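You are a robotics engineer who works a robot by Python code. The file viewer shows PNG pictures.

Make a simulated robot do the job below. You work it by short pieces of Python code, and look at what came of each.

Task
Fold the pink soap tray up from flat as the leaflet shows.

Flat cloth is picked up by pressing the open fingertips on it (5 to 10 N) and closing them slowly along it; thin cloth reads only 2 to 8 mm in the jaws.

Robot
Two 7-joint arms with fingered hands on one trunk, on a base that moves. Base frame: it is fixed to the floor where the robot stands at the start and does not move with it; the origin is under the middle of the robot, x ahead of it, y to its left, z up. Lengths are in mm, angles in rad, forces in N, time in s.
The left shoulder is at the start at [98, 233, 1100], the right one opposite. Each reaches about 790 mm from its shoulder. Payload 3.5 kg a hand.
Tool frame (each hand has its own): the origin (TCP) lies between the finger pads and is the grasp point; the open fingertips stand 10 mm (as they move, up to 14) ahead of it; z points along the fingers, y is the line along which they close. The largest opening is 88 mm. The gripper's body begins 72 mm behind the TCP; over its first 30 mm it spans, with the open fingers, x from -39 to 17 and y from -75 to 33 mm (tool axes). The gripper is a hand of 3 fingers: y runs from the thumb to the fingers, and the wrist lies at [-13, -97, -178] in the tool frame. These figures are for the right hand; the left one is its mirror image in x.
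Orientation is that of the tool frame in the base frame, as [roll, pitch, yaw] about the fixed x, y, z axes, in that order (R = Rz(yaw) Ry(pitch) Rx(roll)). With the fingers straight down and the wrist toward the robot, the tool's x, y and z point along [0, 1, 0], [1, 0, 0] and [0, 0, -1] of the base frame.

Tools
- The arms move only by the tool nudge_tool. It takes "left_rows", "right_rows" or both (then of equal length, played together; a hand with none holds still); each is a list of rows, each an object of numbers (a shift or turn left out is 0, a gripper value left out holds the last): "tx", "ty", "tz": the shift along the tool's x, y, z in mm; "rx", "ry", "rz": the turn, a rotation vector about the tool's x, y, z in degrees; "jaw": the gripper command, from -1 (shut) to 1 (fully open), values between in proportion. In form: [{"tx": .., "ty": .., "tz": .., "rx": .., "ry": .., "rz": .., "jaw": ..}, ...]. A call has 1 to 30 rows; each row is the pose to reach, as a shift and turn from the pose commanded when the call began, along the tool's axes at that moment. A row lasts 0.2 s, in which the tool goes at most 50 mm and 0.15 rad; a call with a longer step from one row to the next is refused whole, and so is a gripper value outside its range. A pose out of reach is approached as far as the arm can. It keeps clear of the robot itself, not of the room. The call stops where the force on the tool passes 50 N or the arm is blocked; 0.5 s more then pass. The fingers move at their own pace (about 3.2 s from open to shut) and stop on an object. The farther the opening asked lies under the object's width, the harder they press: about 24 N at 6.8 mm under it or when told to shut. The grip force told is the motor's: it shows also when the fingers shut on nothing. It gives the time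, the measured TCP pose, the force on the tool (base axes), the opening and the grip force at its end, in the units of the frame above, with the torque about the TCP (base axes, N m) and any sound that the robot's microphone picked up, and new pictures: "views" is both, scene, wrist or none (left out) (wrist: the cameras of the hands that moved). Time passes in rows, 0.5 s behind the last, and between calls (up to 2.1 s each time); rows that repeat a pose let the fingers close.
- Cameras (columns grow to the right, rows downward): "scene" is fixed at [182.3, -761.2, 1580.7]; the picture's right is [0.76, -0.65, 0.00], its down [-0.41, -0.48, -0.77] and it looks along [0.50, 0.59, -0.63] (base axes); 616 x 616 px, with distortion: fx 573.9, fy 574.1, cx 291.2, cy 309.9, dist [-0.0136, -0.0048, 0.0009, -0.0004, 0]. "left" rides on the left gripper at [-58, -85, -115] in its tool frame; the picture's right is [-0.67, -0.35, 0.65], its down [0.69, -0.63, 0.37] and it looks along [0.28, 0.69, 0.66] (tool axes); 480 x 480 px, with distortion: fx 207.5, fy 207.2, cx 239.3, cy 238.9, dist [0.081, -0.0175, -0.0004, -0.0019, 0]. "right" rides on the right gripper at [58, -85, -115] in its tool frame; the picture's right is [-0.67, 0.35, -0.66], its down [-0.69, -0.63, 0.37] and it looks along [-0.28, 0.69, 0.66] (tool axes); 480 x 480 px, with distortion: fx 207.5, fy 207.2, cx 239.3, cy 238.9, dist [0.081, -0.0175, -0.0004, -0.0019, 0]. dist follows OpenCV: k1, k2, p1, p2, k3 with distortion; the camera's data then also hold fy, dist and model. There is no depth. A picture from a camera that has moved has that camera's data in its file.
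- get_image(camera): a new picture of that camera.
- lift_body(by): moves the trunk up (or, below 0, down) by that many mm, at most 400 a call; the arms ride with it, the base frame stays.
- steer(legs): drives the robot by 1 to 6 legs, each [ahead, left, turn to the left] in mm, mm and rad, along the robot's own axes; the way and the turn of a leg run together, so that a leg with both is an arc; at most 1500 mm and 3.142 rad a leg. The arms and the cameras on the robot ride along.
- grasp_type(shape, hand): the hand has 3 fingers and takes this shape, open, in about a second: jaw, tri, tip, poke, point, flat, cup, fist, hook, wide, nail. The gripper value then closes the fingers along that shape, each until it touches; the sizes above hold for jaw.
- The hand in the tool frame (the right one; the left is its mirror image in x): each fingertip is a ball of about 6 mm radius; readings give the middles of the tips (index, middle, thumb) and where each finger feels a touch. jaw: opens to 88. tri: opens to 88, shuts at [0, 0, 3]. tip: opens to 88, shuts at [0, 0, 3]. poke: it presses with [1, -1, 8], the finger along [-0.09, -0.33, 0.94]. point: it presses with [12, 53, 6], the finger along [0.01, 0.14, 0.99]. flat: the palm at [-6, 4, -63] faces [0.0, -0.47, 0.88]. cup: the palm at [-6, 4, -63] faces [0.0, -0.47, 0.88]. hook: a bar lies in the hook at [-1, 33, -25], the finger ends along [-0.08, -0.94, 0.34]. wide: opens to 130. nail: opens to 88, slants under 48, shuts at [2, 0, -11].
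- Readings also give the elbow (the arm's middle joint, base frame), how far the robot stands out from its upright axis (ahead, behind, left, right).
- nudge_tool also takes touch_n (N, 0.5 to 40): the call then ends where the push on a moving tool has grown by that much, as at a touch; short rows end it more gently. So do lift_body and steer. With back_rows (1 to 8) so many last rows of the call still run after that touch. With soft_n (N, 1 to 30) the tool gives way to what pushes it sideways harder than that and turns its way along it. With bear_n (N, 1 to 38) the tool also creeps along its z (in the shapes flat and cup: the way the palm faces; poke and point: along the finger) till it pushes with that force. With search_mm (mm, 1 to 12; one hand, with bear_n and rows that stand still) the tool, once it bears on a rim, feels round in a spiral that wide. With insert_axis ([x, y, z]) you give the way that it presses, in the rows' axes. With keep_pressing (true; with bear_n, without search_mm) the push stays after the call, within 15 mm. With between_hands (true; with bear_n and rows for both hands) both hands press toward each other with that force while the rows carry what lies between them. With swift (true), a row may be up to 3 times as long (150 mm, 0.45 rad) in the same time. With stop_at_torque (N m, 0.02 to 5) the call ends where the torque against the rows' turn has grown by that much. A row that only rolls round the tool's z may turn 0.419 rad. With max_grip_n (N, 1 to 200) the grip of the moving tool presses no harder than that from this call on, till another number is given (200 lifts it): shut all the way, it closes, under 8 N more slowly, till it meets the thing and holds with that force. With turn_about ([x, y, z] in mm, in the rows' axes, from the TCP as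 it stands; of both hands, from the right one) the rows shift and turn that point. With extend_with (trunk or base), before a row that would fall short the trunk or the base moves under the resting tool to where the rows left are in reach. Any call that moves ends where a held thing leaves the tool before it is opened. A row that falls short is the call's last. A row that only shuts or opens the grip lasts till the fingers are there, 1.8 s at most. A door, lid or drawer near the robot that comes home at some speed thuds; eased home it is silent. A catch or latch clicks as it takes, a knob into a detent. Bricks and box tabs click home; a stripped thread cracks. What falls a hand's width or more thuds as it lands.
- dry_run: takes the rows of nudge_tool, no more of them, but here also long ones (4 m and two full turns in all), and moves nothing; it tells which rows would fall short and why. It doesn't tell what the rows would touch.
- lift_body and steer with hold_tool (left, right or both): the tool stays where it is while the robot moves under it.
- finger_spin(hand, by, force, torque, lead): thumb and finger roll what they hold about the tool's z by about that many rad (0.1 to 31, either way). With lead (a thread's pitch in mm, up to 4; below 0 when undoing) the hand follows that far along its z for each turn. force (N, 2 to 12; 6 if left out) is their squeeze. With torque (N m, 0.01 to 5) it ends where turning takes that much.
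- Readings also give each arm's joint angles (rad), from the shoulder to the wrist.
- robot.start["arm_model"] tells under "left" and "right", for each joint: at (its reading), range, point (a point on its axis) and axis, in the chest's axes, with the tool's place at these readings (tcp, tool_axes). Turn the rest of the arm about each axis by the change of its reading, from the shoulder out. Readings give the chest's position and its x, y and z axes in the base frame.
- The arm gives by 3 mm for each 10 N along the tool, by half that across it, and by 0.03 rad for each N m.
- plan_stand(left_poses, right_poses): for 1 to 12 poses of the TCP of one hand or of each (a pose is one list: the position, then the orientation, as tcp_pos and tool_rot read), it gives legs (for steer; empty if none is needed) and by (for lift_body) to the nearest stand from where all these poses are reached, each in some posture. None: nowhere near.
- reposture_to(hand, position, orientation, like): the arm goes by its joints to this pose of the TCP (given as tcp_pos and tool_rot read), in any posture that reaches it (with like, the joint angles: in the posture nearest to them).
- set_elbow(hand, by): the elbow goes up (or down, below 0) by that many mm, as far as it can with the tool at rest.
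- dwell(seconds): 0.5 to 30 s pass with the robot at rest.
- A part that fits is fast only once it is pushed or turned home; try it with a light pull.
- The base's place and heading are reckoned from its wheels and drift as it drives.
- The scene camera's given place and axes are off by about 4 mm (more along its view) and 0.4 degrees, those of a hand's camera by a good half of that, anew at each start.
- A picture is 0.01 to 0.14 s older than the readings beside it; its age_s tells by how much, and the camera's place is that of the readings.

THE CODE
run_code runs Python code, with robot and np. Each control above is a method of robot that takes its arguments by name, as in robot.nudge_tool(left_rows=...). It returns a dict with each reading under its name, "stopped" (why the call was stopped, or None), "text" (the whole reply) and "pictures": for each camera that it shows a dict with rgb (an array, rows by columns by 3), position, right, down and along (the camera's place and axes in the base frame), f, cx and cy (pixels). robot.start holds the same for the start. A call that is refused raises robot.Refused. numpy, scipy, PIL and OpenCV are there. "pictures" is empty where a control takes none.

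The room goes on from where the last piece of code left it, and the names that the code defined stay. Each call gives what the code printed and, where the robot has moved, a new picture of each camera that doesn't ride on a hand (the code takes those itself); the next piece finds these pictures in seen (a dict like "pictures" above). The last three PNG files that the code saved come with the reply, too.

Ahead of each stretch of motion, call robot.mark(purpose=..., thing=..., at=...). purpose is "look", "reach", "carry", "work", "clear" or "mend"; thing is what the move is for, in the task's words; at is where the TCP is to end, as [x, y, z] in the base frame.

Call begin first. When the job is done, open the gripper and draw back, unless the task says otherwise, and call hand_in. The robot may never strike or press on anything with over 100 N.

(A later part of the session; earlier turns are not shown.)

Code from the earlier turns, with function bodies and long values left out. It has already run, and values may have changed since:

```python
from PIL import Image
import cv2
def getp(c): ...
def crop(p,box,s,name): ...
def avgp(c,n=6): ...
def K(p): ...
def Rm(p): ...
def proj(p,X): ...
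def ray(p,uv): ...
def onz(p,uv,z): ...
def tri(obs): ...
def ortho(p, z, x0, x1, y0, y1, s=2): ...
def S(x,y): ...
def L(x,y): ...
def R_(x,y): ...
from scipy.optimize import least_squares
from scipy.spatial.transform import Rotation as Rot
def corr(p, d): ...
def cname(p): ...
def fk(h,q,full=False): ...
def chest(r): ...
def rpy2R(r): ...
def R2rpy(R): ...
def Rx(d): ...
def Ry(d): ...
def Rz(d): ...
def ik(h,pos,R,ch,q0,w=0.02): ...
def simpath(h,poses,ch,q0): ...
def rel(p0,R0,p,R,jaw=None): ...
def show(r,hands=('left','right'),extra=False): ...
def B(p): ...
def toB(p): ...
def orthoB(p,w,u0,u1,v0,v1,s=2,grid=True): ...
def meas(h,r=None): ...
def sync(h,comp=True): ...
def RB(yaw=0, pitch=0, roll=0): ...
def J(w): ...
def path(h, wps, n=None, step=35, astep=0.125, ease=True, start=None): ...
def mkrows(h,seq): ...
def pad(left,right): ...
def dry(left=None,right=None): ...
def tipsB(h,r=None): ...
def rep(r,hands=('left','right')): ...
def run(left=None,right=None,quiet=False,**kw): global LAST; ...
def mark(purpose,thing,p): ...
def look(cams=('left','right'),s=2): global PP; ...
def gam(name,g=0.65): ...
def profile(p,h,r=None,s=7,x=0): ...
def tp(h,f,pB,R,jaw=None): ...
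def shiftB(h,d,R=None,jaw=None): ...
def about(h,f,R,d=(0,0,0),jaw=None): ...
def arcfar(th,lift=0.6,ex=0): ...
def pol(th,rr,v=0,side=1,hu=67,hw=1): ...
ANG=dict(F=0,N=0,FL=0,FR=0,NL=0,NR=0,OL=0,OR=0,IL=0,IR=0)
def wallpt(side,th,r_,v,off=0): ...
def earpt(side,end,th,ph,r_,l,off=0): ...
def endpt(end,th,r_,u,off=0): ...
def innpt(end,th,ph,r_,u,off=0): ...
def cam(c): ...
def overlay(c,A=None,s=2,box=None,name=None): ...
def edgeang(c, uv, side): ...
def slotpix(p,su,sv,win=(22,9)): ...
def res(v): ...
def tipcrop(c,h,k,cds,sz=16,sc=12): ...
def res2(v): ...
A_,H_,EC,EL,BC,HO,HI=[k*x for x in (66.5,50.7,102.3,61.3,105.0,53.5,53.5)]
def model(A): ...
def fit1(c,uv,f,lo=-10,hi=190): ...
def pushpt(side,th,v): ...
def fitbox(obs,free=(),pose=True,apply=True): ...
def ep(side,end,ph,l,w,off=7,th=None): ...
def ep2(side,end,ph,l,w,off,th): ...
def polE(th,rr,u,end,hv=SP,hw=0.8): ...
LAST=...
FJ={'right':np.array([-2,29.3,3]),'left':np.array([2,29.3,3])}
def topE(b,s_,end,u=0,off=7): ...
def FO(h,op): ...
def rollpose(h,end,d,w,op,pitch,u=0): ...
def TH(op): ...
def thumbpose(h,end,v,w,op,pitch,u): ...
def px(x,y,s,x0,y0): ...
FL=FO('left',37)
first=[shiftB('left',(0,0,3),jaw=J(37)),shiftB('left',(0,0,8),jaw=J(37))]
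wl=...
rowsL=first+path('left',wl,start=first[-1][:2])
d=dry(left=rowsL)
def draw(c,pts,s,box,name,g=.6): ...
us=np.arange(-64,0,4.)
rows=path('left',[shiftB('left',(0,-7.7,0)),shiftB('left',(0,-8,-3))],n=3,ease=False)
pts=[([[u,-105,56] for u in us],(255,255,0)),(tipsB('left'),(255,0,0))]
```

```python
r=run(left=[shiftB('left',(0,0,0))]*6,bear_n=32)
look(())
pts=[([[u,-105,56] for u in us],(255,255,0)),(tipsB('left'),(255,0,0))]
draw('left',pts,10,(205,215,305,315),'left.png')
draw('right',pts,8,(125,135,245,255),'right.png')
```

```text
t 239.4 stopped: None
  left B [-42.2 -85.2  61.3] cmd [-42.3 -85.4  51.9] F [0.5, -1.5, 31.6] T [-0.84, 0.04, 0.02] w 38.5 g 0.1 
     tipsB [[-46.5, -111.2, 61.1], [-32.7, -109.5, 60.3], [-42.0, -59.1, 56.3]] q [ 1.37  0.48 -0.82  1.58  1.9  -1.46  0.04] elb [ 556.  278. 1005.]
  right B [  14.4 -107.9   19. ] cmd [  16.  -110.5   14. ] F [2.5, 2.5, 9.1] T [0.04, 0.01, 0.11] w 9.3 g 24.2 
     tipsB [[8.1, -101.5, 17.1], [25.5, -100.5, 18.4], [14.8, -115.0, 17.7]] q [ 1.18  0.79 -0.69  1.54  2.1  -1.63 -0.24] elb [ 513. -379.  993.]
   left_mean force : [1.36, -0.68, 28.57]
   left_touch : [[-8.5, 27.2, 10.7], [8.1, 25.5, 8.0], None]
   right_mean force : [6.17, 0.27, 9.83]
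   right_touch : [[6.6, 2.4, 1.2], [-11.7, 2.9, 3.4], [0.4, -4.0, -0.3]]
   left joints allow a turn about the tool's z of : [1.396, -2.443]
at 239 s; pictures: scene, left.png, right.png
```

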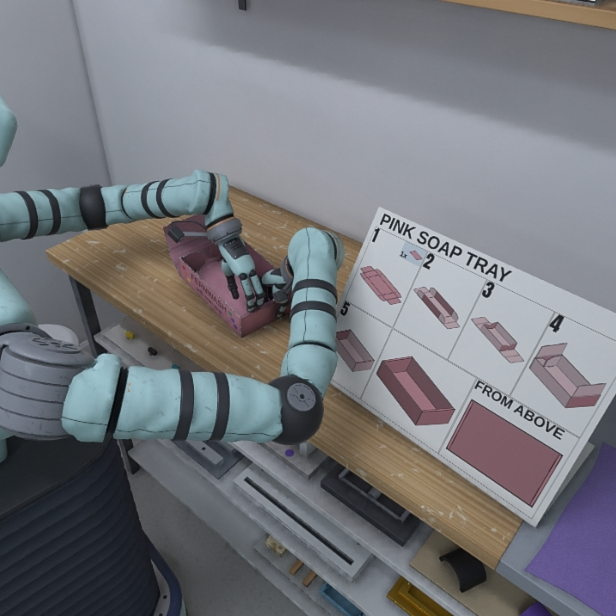

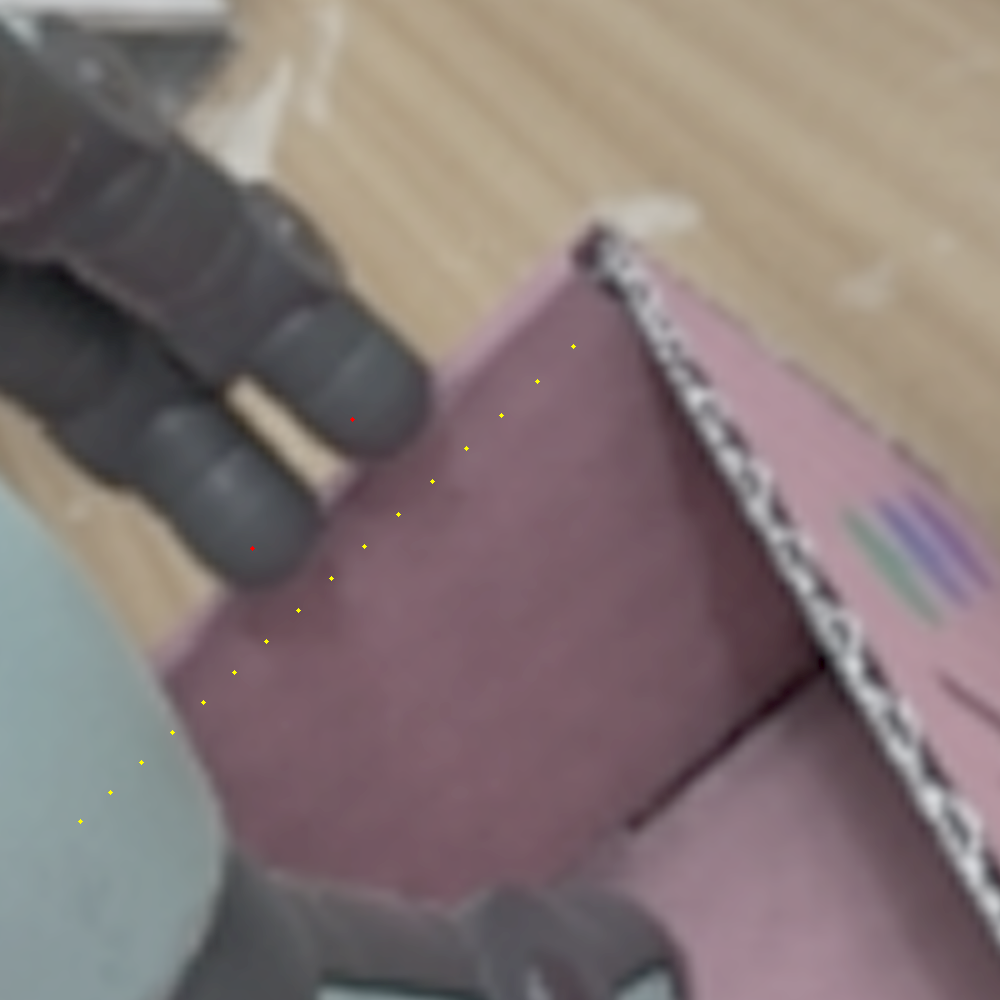

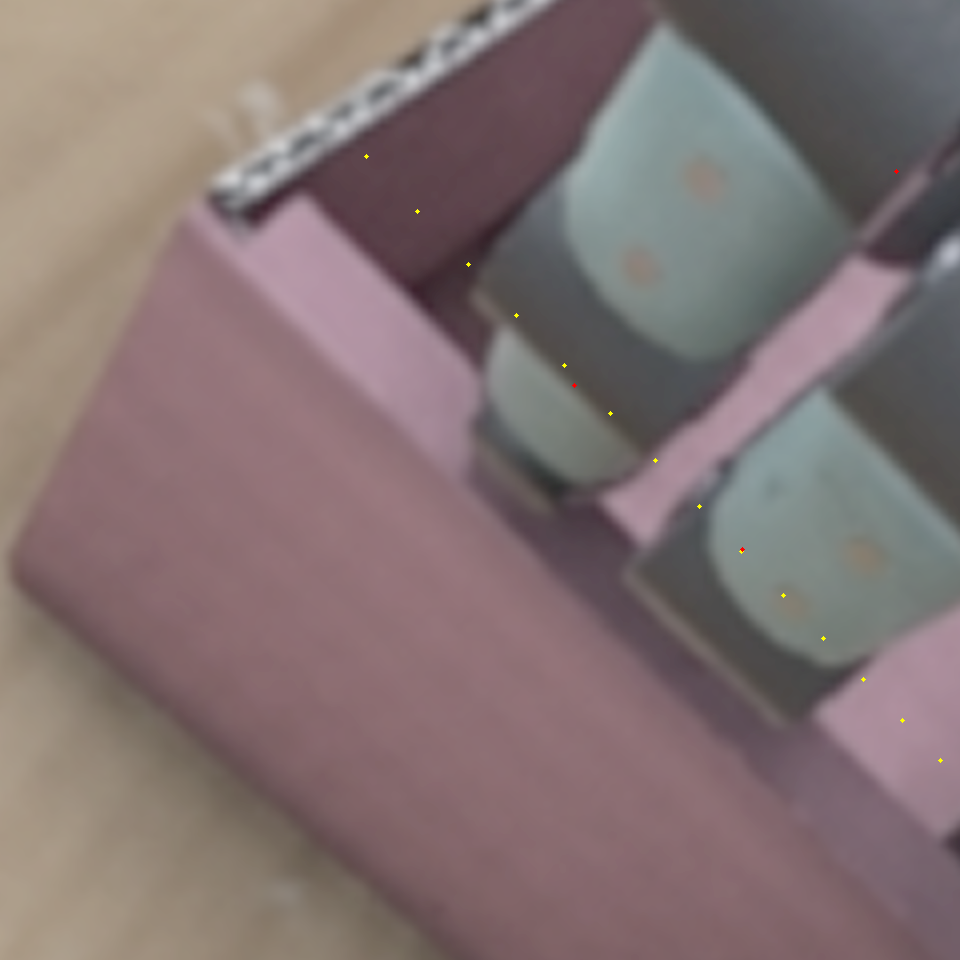

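```python
print(LAST['text'])
_rep0=rep
TEXTS=[]
def rep(r,hands=('left','right')):
    _rep0(r,hands); TEXTS.append(r['text'])
    for l in r['text'].split('\n'):
        if l.split(':')[0] not in r: print('  ** ',l)
g=robot.get_image(camera='left'); print({k:v for k,v in g.items() if k!='pictures'})
```

```text
t: 239.4
left_tcp_pos: [658.3, -80.4, 921.3]
left_tool_rot: [3.051, -0.004, -0.024]
left_force: [0.5, -1.5, 31.6]
left_mean force: [1.36, -0.68, 28.57]
left_torque: [-0.84, 0.04, 0.02]
left_grip_width: 38.5
left_grasp_force: 0.1
left_shape: jaw
left_fingertips: [[-4.2, 25.9, 2.5], [9.6, 24.1, 3.2], [0.2, -26.5, 2.6]]
left_touch: [[-8.5, 27.2, 10.7], [8.1, 25.5, 8.0], -]
left_joint angles: [1.372, 0.475, -0.819, 1.583, 1.895, -1.459, 0.044]
left_elbow: [555.5, 278.5, 1005.2]
right_tcp_pos: [714.4, -104.3, 879.0]
right_tool_rot: [-3.129, 0.001, 3.119]
right_force: [2.5, 2.5, 9.1]
right_mean force: [6.17, 0.27, 9.83]
right_torque: [0.04, 0.01, 0.11]
right_grip_width: 9.3
right_grasp_force: 24.2
right_shape: jaw
right_fingertips: [[6.3, 6.4, 1.8], [-11.1, 7.4, 0.5], [-0.4, -7.1, 1.4]]
right_touch: [[6.6, 2.4, 1.2], [-11.7, 2.9, 3.4], [0.4, -4.0, -0.3]]
right_joint angles: [1.18, 0.789, -0.689, 1.536, 2.1, -1.632, -0.241]
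right_elbow: [512.9, -379.2, 992.7]
left joints allow a turn about the tool's z of: [1.396, -2.443]
trunk travel left (down, up): [-170.0, 284.0]
robot x, y, heading: [168.8, -3.1, -0.003]
stands out: [606.0, 242.0, 347.0, 458.0]
chest position: [206.5, 0.4, 1090.2]
chest axes: [[0.9774, -0.0012, -0.2112], [0.0011, 1.0, -0.0002], [0.2112, 0.0, 0.9774]]
{'stopped': None, 'text': 'taken', 'taken': ''}
at 239 s; pictures: none, as the robot has not moved
```

```python
from scipy.ndimage import map_coordinates
PP['left']=avgp('left',10)
def ortho2(c,us,vs,w):
    p=cam(c); U,V=np.meshgrid(us,vs); P=np.stack([U.ravel(),V.ravel(),np.full(U.size,w)],1)
    uv=proj(p,B(P))
    return np.stack([map_coordinates(p['rgb'][...,k].astype(float),[uv[:,1],uv[:,0]],order=3).reshape(U.shape) for k in range(3)],-1)
us_=np.arange(-55,5,.1); vs_=np.arange(-120,-90,.1)
O=ortho2('left',us_,vs_,2.2)
Oi=np.clip((O-10)/(O.max()-10),0,1)**.7*255
Image.fromarray(Oi.astype(np.uint8)).resize((1200,600)).save('left.png')
for a,b in [(-42,-32),(-32,-24),(-19,-12)]:
    m=(us_>a)&(us_<b); pr=O[:,m].mean(1)
    print(a,b); print(' v',vs_[80:220:5].round(1)); print(' R',pr[80:220:5,0].round(0)); print(' G',pr[80:220:5,1].round(0))
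```

```text
-42 -32
 v [-112.  -111.5 -111.  -110.5 -110.  -109.5 -109.  -108.5 -108.  -107.5
 -107.  -106.5 -106.  -105.5 -105.  -104.5 -104.  -103.5 -103.  -102.5
 -102.  -101.5 -101.  -100.5 -100.   -99.5  -99.   -98.5]
 R [60. 58. 57. 56. 55. 53. 52. 50. 49. 46. 41. 32. 24. 26. 39. 59. 75. 81.
 82. 82. 82. 83. 85. 87. 89. 91. 93. 95.]
 G [38. 37. 36. 35. 34. 34. 33. 32. 32. 30. 26. 19. 12. 13. 26. 45. 58. 63.
 63. 61. 61. 61. 63. 64. 66. 68. 69. 70.]
-32 -24
 v [-112.  -111.5 -111.  -110.5 -110.  -109.5 -109.  -108.5 -108.  -107.5
 -107.  -106.5 -106.  -105.5 -105.  -104.5 -104.  -103.5 -103.  -102.5
 -102.  -101.5 -101.  -100.5 -100.   -99.5  -99.   -98.5]
 R [ 67.  66.  64.  63.  62.  61.  60.  59.  58.  56.  50.  43.  36.  36.
  46.  62.  76.  84.  87.  88.  89.  90.  92.  94.  97.  99. 101. 103.]
 G [43. 42. 41. 40. 40. 39. 39. 39. 39. 37. 33. 27. 21. 21. 31. 46. 59. 65.
 66. 66. 67. 67. 68. 70. 72. 74. 75. 77.]
-19 -12
 v [-112.  -111.5 -111.  -110.5 -110.  -109.5 -109.  -108.5 -108.  -107.5
 -107.  -106.5 -106.  -105.5 -105.  -104.5 -104.  -103.5 -103.  -102.5
 -102.  -101.5 -101.  -100.5 -100.   -99.5  -99.   -98.5]
 R [70. 69. 68. 67. 66. 66. 65. 65. 64. 61. 58. 56. 56. 56. 56. 55. 53. 53.
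 52. 51. 50. 49. 48. 47. 47. 46. 45. 45.]
 G [44. 43. 43. 42. 42. 42. 42. 43. 43. 42. 41. 41. 43. 45. 46. 46. 46. 46.
 46. 45. 45. 45. 44. 44. 44. 43. 42. 42.]
at 239 s; pictures: left.png
```

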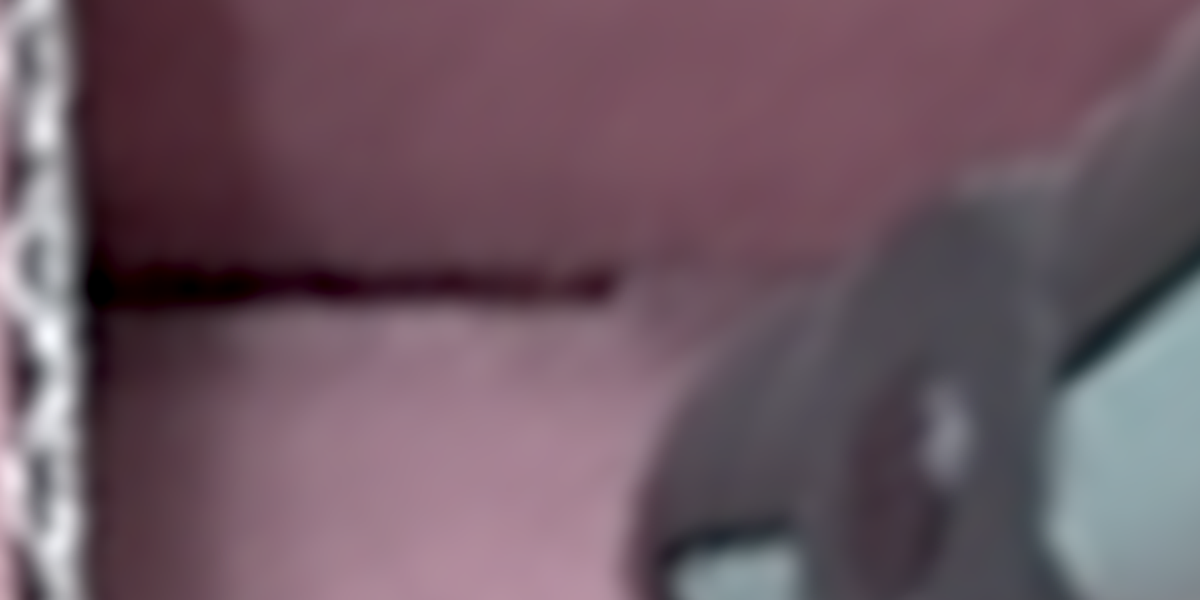

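```python
rowsL=path('left',[shiftB('left',(0,4.5,4.5))],n=5,ease=False)
rowsR=path('right',[shiftB('right',(0,3,4),jaw=J(22))],n=3,ease=False)
rowsL+=[rowsL[-1]]*2
mark('work','top of the right inner wall of the pink soap tray',rowsL[-1][0])
r=run(left=rowsL,right=rowsR)
look(())
def foot(name='left.png',end=-1,c='left',u0=-55,u1=5):
    us_=np.arange(u0,u1,.1); vs_=np.arange(-120,-90,.1)*-end
    O=ortho2(c,us_,vs_,2.2); Oi=np.clip((O-10)/(O.max()-10),0,1)**.7*255
    Image.fromarray(Oi.astype(np.uint8)).resize((1200,int(1200*30/(u1-u0)))).save(name)
foot('foot.png')
pts=[([[u,-105,56] for u in us],(255,255,0)),(tipsB('left'),(255,0,0))]
draw('left',pts,10,(205,215,305,315),'left.png')
draw('right',pts,5,(115,115,315,355),'right.png')
```

```text
t 242.1 stopped: None
  left B [-42.6 -82.7  61.4] cmd [-42.3 -80.9  56.4] F [1.0, -2.0, 22.8] T [-0.56, 0.08, 0.0] w 38.0 g 0.0 
     tipsB [[-47.8, -104.7, 59.9], [-33.0, -109.0, 60.2], [-42.3, -56.5, 56.8]] q [ 1.38  0.48 -0.82  1.59  1.91 -1.47  0.05] elb [ 553.  280. 1008.]
  right B [  15.  -106.9   17.7] cmd [  16.  -107.5   18. ] F [0.2, -0.4, -0.2] T [0.01, -0.01, 0.0] w 21.9 g 0.2 
     tipsB [[10.1, -90.8, 14.7], [24.1, -91.1, 14.4], [15.3, -125.1, 16.3]] q [ 1.18  0.78 -0.69  1.54  2.1  -1.63 -0.23] elb [ 514. -381.  995.]
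   left_mean force : [0.7, -1.34, 22.48]
   left_touch : [[-8.8, 22.5, 9.9], [9.4, 25.0, 10.2], None]
   right_mean force : [0.02, 0.06, -0.11]
   left joints allow a turn about the tool's z of : [1.396, -2.443]
   right joints allow a turn about the tool's z of : [1.745, -1.047]
   heard : click, click
at 242 s; pictures: scene, foot.png, left.png, right.png
```

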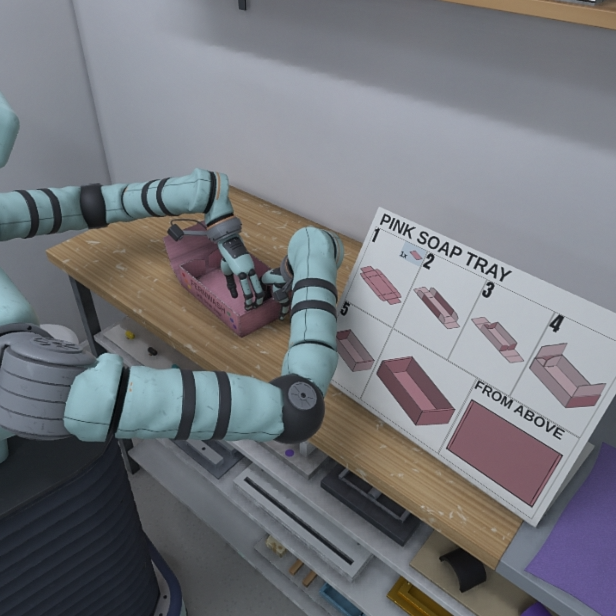

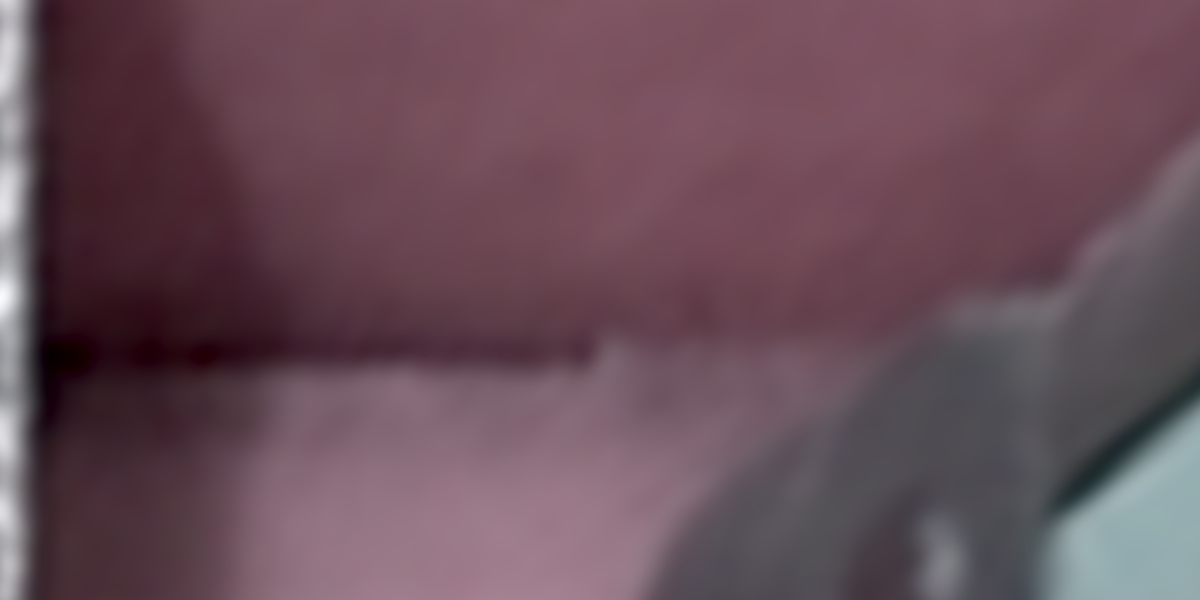

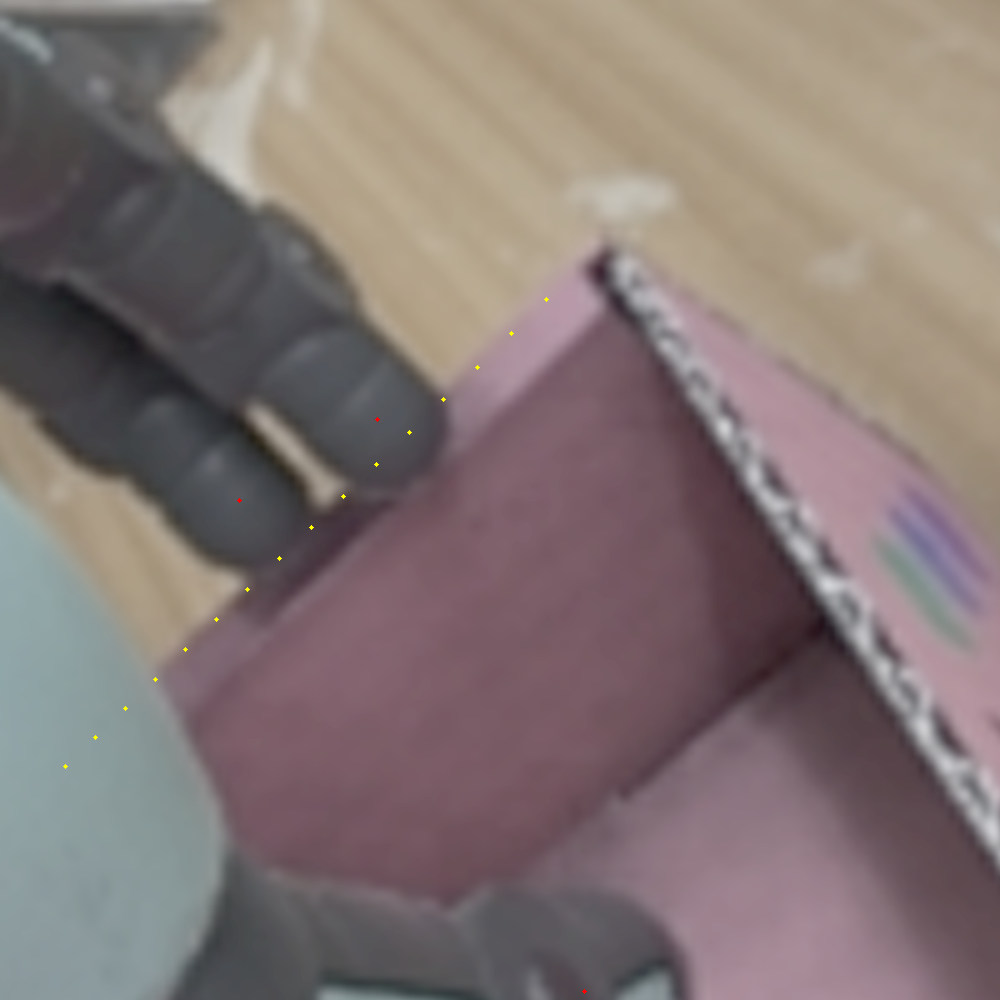

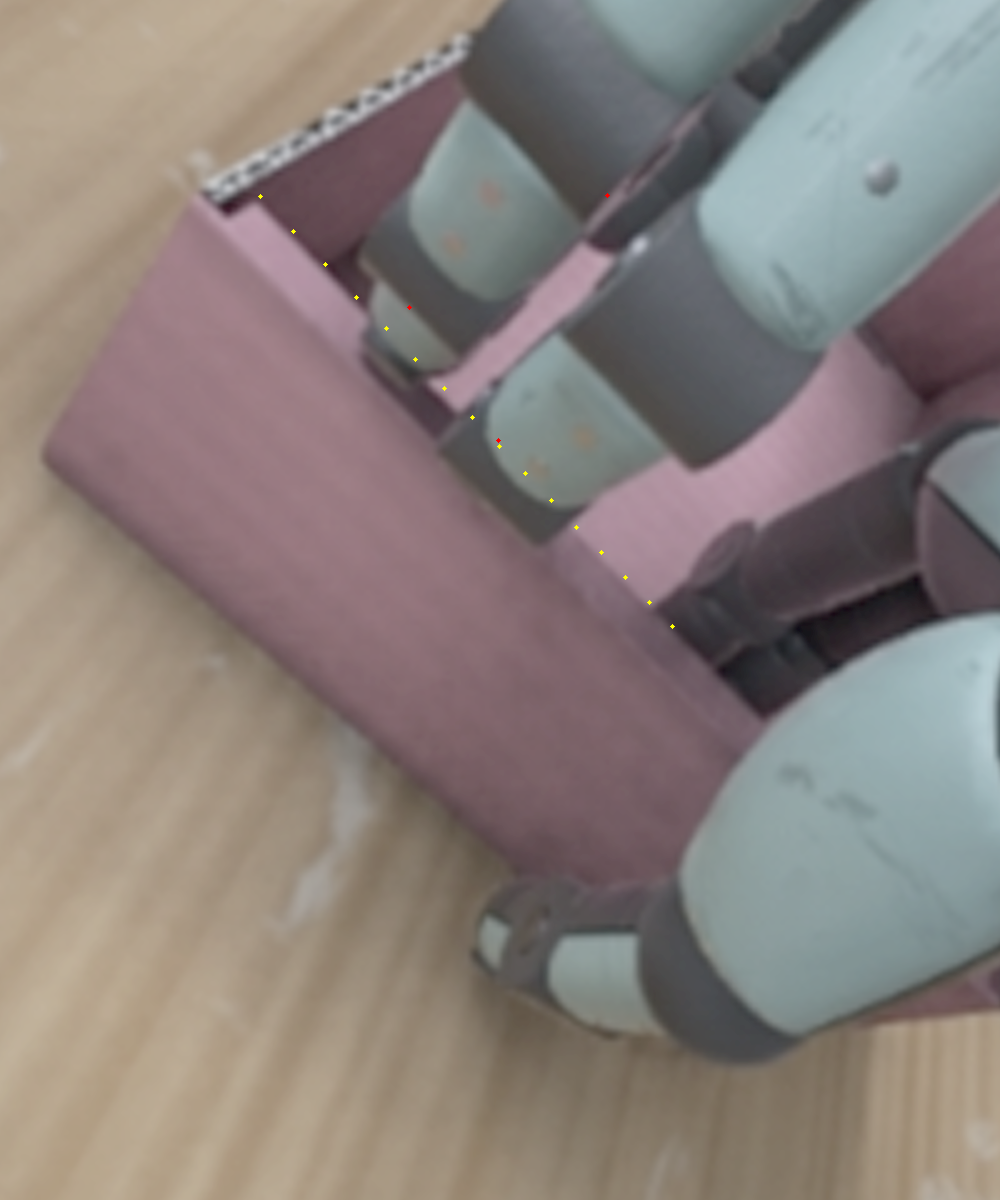

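```python
ANG['OL']=46;ANG['IL']=24
overlay('right',s=4,box=(110,75,370,335)); gam('right.png',.6)
overlay('scene',s=7,box=(150,205,305,345)); gam('scene.png',.6)
overlay('left',s=2); gam('left.png',.6)
```

```text
at 242 s; pictures: right.png, scene.png, left.png
```

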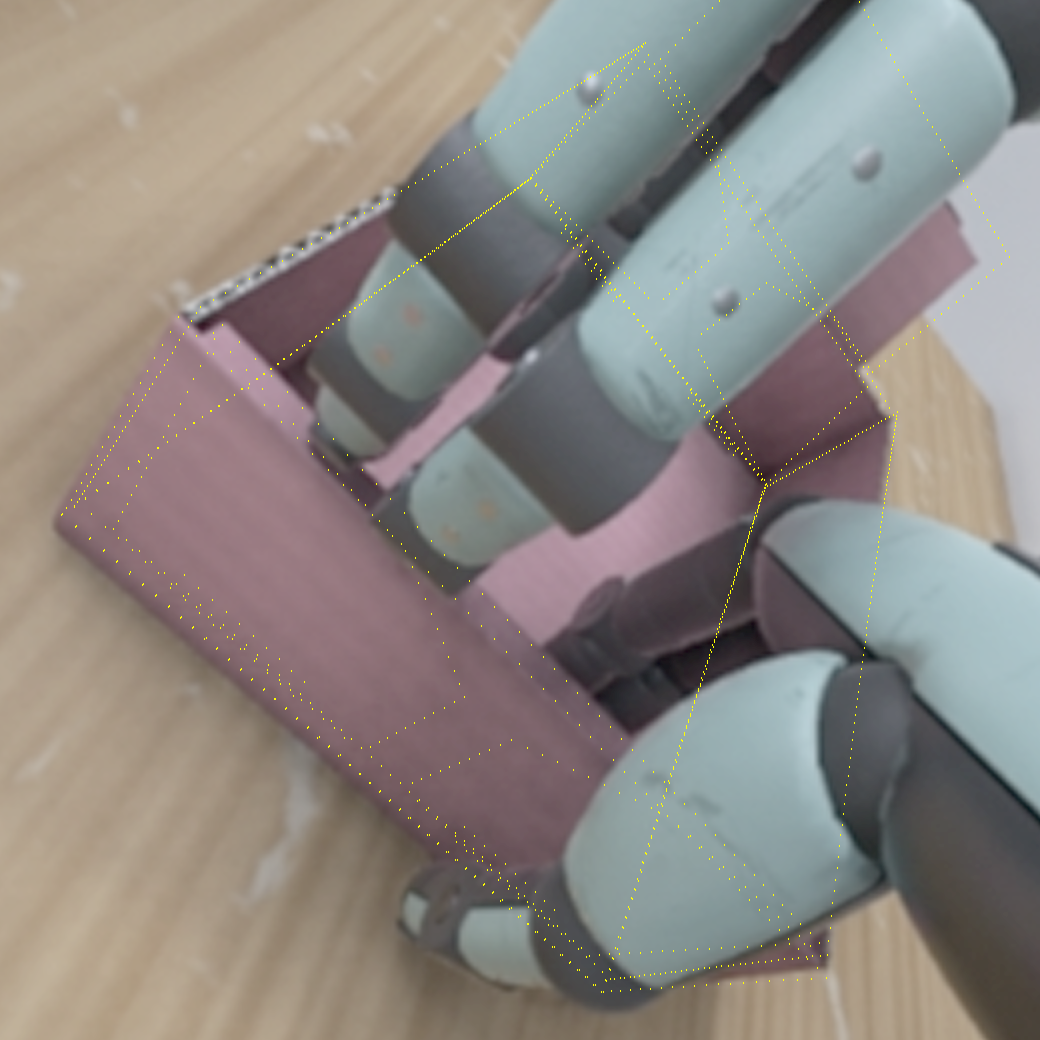

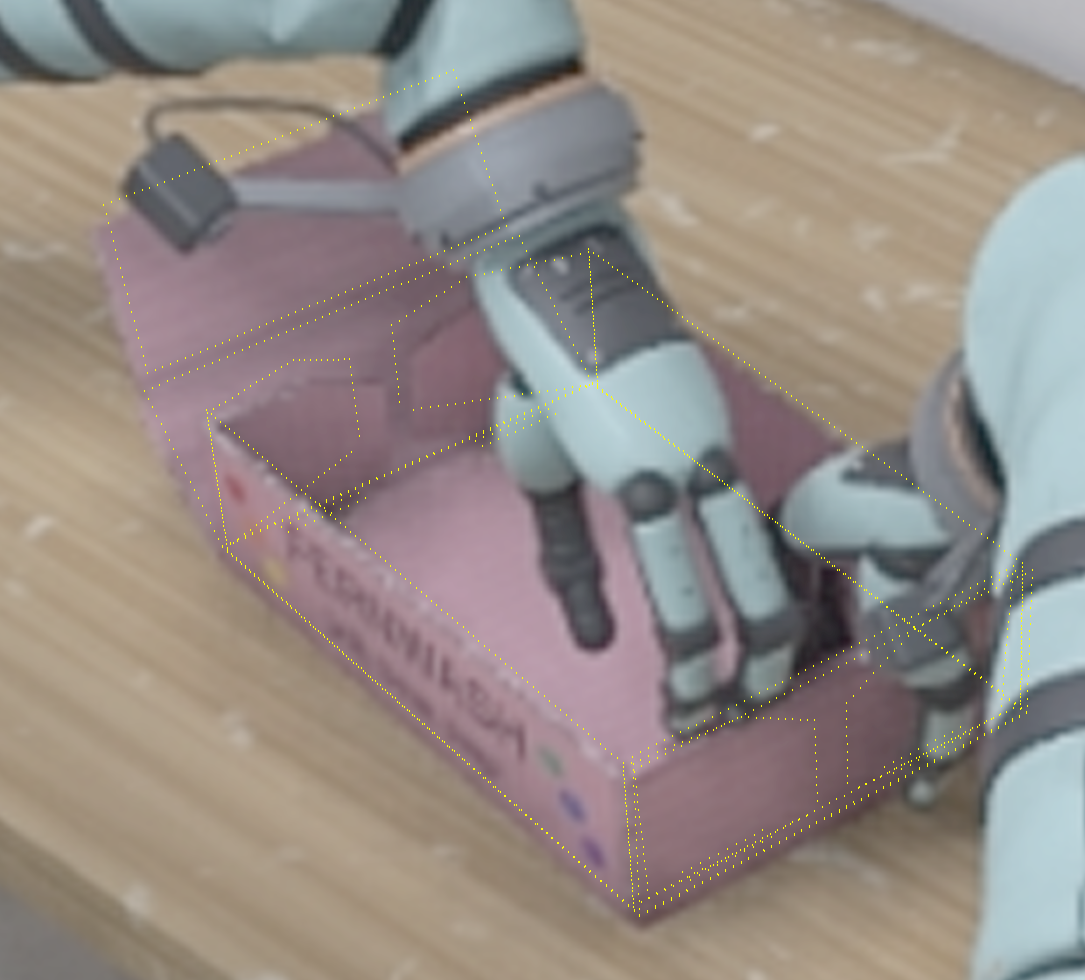

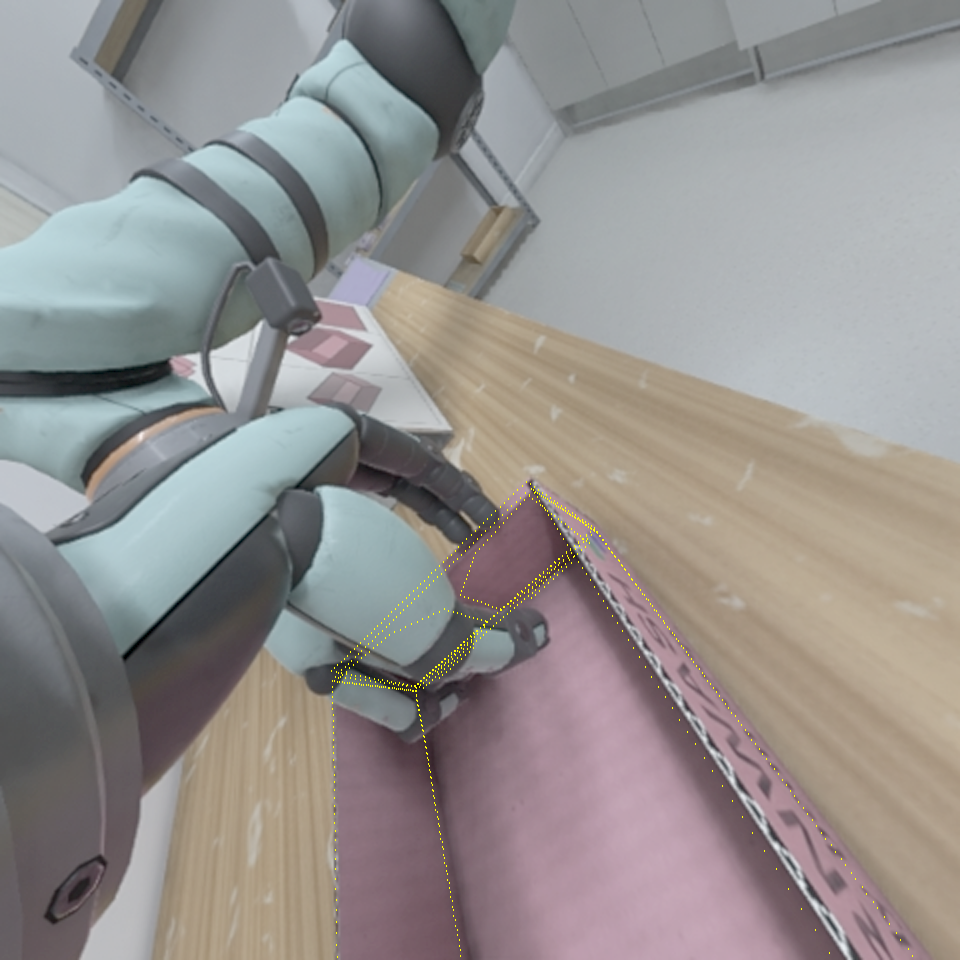

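```python
obs=[('right',px(53,520,4,110,75),[-67.4,-107.0,0.5]),('right',px(766,484,4,110,75),[66.3,103,2]),
('right',px(184,310,4,110,75),lambda A:wallpt(-1,A['N'],H_-1,-EC)),('right',px(891,415,4,110,75),lambda A:wallpt(1,A['F'],H_-1,EC)),
('scene',px(643,927,7,150,205),[-67.4,-107.0,0.5]),('scene',px(210,420,7,150,205),lambda A:wallpt(-1,A['N'],H_-1,EC)),('scene',px(228,556,7,150,205),[-68,104,0.5]),
('left',(532,480),lambda A:wallpt(-1,A['N'],H_-1,-EC))]
fitbox(obs,free=('N','F'))
def vw(c,uv,u,x0=(150,90)):
    return least_squares(lambda x:proj(cam(c),B([u,x[0],x[1]]))[0]-(np.array(uv)/2-.5),x0).x.round(1)
print('tip',vw('scene',px(97,230,7,150,205),-61.3),vw('right',px(978,260,4,110,75),61.3))
s=least_squares(lambda x:np.r_[proj(cam('scene'),B([-61.3,x[0],x[1]]))[0]-(np.array(px(97,230,7,150,205))/2-.5),proj(cam('right'),B([61.3,x[0],x[1]]))[0]-(np.array(px(978,260,4,110,75))/2-.5)],(150,90)); print(s.x,s.fun)
print('hinge',vw('scene',px(141,398,7,150,205),-67))
print(endpt(1,46,HO-2.2,0),innpt(1,46,24,HI-2.2,0))
```

```text
shift [-0.42 -1.49  0.08] {'N': np.float64(88.9), 'F': np.float64(90.2)} res [-1.   0.9 -0.9  0.9 -0.7 -0.1  0.3 -0.2  0.2 -0.6 -0.6 -0.4 -0.1  0.2
  0.9  3.1]
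tip [170.5  80.1] [181.4  81.3]
[172.72543171  81.87812717] [-0.67232189 -1.18207592  0.41674287  1.70833551]
hinge [147.   34.8]
[  0.         142.59449914  38.63231576] [  0.         162.72386063  91.26255222]
at 242 s; pictures: none, as the robot has not moved
```

```python
F46=FJ['left']
wl=[shiftB('left',(0,2,22),jaw=J(46)),tp('left',F46,[-28,20,112],RB(-90,6),J(46)),tp('left',F46,[-18,120,124],RB(-90,11),J(46)),tp('left',F46,[-15,195,112],RB(-90,15),J(46)),tp('left',F46,[-15,203,85],RB(-90,15),J(46)),tp('left',F46,[-15,198,62],RB(-90,15),J(46))]
rowsL=path('left',wl)
rowsR=path('right',[shiftB('right',(0,0,-10.5))],n=4,ease=False)
push=[tp('left',F46,p,RB(-90,15),J(46)) for p in ([-15,185,60],polE(45,88,-15,1,BC,1.2),polE(60,87,-15,1,BC,1.2),polE(75,86,-15,1,BC,1.2),polE(86,84.5,-15,1,BC,1.2))]
rowsP=path('left',push,step=14,start=rowsL[-1][:2])
print(len(rowsL),len(rowsP)); print(dry(left=rowsL+rowsP,right=rowsR))
for p,R,j in rowsL: print('f',toB(p+R@F46).round(0),'th',toB(p+R@TH(46)).round(0))
# later poses: left pinch and right press on the left spine
for ul,ur in [(18,-38),(-18,38)]:
    pl=(B([ul,105,18]),RB(-90)); pr=tp('right',FO('right',37),[ur,104,62],RB(90,3))
    f=lambda p:[*map(float,p[0]),*map(float,Rot.from_matrix(p[1]).as_euler('xyz'))]
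    print(ul,ur,robot.plan_stand(left_poses=[f(pl)],right_poses=[f(pr)])['text'])
```

```text
14 9
every row is in reach
f [ -40. -108.   71.] th [-42. -50.  69.]
f [-39. -98.  86.] th [-41. -41.  83.]
f [-37. -73.  96.] th [-39. -16.  92.]
f [-34. -39. 103.] th [-36.  18.  99.]
f [-30.  -3. 109.] th [-32.  54. 103.]
f [-27.  28. 113.] th [-29.  85. 107.]
f [-24.  57. 118.] th [-26. 114. 110.]
f [-21.  86. 122.] th [-23. 143. 113.]
f [-18. 115. 124.] th [-20. 172. 113.]
f [-17. 148. 123.] th [-19. 204. 111.]
f [-15. 180. 118.] th [-17. 236. 105.]
f [-15. 198. 107.] th [-17. 254.  93.]
f [-15. 202.  76.] th [-17. 258.  62.]
f [-15. 198.  62.] th [-17. 254.  47.]
18 -38 legs: []
by: -100.0
-18 38 legs: [[75.0, 0.0, 0.0]]
by: -100.0
at 242 s; pictures: scene
```

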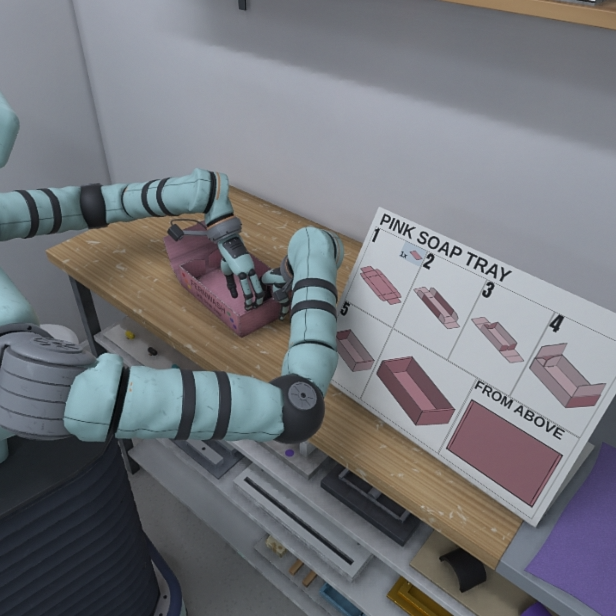

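```python
UL=18
wl=[shiftB('left',(0,2,22),jaw=J(46)),tp('left',F46,[-28,20,106],RB(-90,6),J(46)),tp('left',F46,[0,120,118],RB(-90,11),J(46)),tp('left',F46,[UL,195,108],RB(-90,15),J(46)),tp('left',F46,[UL,203,85],RB(-90,15),J(46)),tp('left',F46,[UL,198,62],RB(-90,15),J(46))]
rowsL=path('left',wl)
push=[tp('left',F46,p,RB(-90,15),J(46)) for p in ([UL,185,60],polE(45,88,UL,1,BC,1.2),polE(60,87,UL,1,BC,1.2),polE(75,86,UL,1,BC,1.2),polE(86,84.5,UL,1,BC,1.2))]
rowsP=path('left',push,step=14,start=rowsL[-1][:2])
d=dry(left=rowsL+rowsP,right=rowsR); print(d)
if 'every row' in d:
    mark('reach','left end wall of the pink soap tray',rowsL[-1][0])
    r=run(left=rowsL,right=rowsR)
    if not r['stopped'] and r['right_force'][2]>5:
        mark('work','left end wall of the pink soap tray',rowsP[-1][0])
        r=run(left=rowsP)
    look(())
    ANG.update(OL=80,IL=35,FL=85,NL=85)
    overlay('right',s=4,box=(110,55,370,315)); gam('right.png',.6)
    overlay('scene',s=7,box=(150,195,305,345)); gam('scene.png',.6)
    overlay('left',s=3,box=(100,120,420,440)); gam('left.png',.6)
```

```text
every row is in reach
t 246.0 stopped: None
  left B [ 19.4 227.9  53.3] cmd [ 16.  227.1  57.3] F [0.4, 0.0, -0.3] T [0.01, 0.01, -0.01] w 45.6 g 0.0 
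     tipsB [[14.5, 198.9, 57.1], [28.4, 198.6, 57.7], [19.1, 256.2, 43.9]] q [ 1.02  0.98 -0.43  1.36  2.54 -1.8  -0.59] elb [470. 440. 996.]
  right B [  16.1 -103.1   10.7] cmd [  16.2 -106.     7.5] F [-1.3, -0.8, 11.0] T [0.18, 0.04, 0.08] w 22.3 g 0.2 
     tipsB [[11.6, -84.9, 8.0], [25.2, -87.2, 7.4], [16.5, -121.2, 9.3]] q [ 1.17  0.78 -0.69  1.54  2.09 -1.62 -0.25] elb [ 512. -382.  988.]
   right_touch : [[7.8, 18.8, 10.2], [-8.0, 14.8, 10.1], None]
   left joints allow a turn about the tool's z of : [0.524, -2.793]
   right joints allow a turn about the tool's z of : [2.269, -1.222]
t 248.2 stopped: None
  left B [ 18.8 143.3  75.1] cmd [ 16.  141.4  80.8] F [-0.2, 0.7, 0.2] T [-0.01, 0.01, 0.01] w 45.5 g 0.1 
     tipsB [[13.9, 114.3, 78.9], [29.1, 114.1, 79.6], [18.5, 171.6, 65.7]] q [ 1.12  0.88 -0.5   1.48  2.4  -1.66 -0.44] elb [494. 412. 995.]
  right B [  16.2 -102.6   10.4] cmd [  16.2 -106.     7.5] F [-0.7, 0.1, 10.8] T [0.21, 0.09, 0.01] w 23.3 g 0.0 
     tipsB [[11.8, -84.5, 7.8], [25.4, -86.8, 7.1], [16.6, -120.8, 8.9]] q [ 1.17  0.78 -0.69  1.54  2.09 -1.62 -0.25] elb [ 512. -382.  988.]
   right_touch : [[7.9, 19.2, 10.8], None, None]
   left joints allow a turn about the tool's z of : [0.698, -2.618]
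at 248 s; pictures: scene, right.png, scene.png, left.png
```

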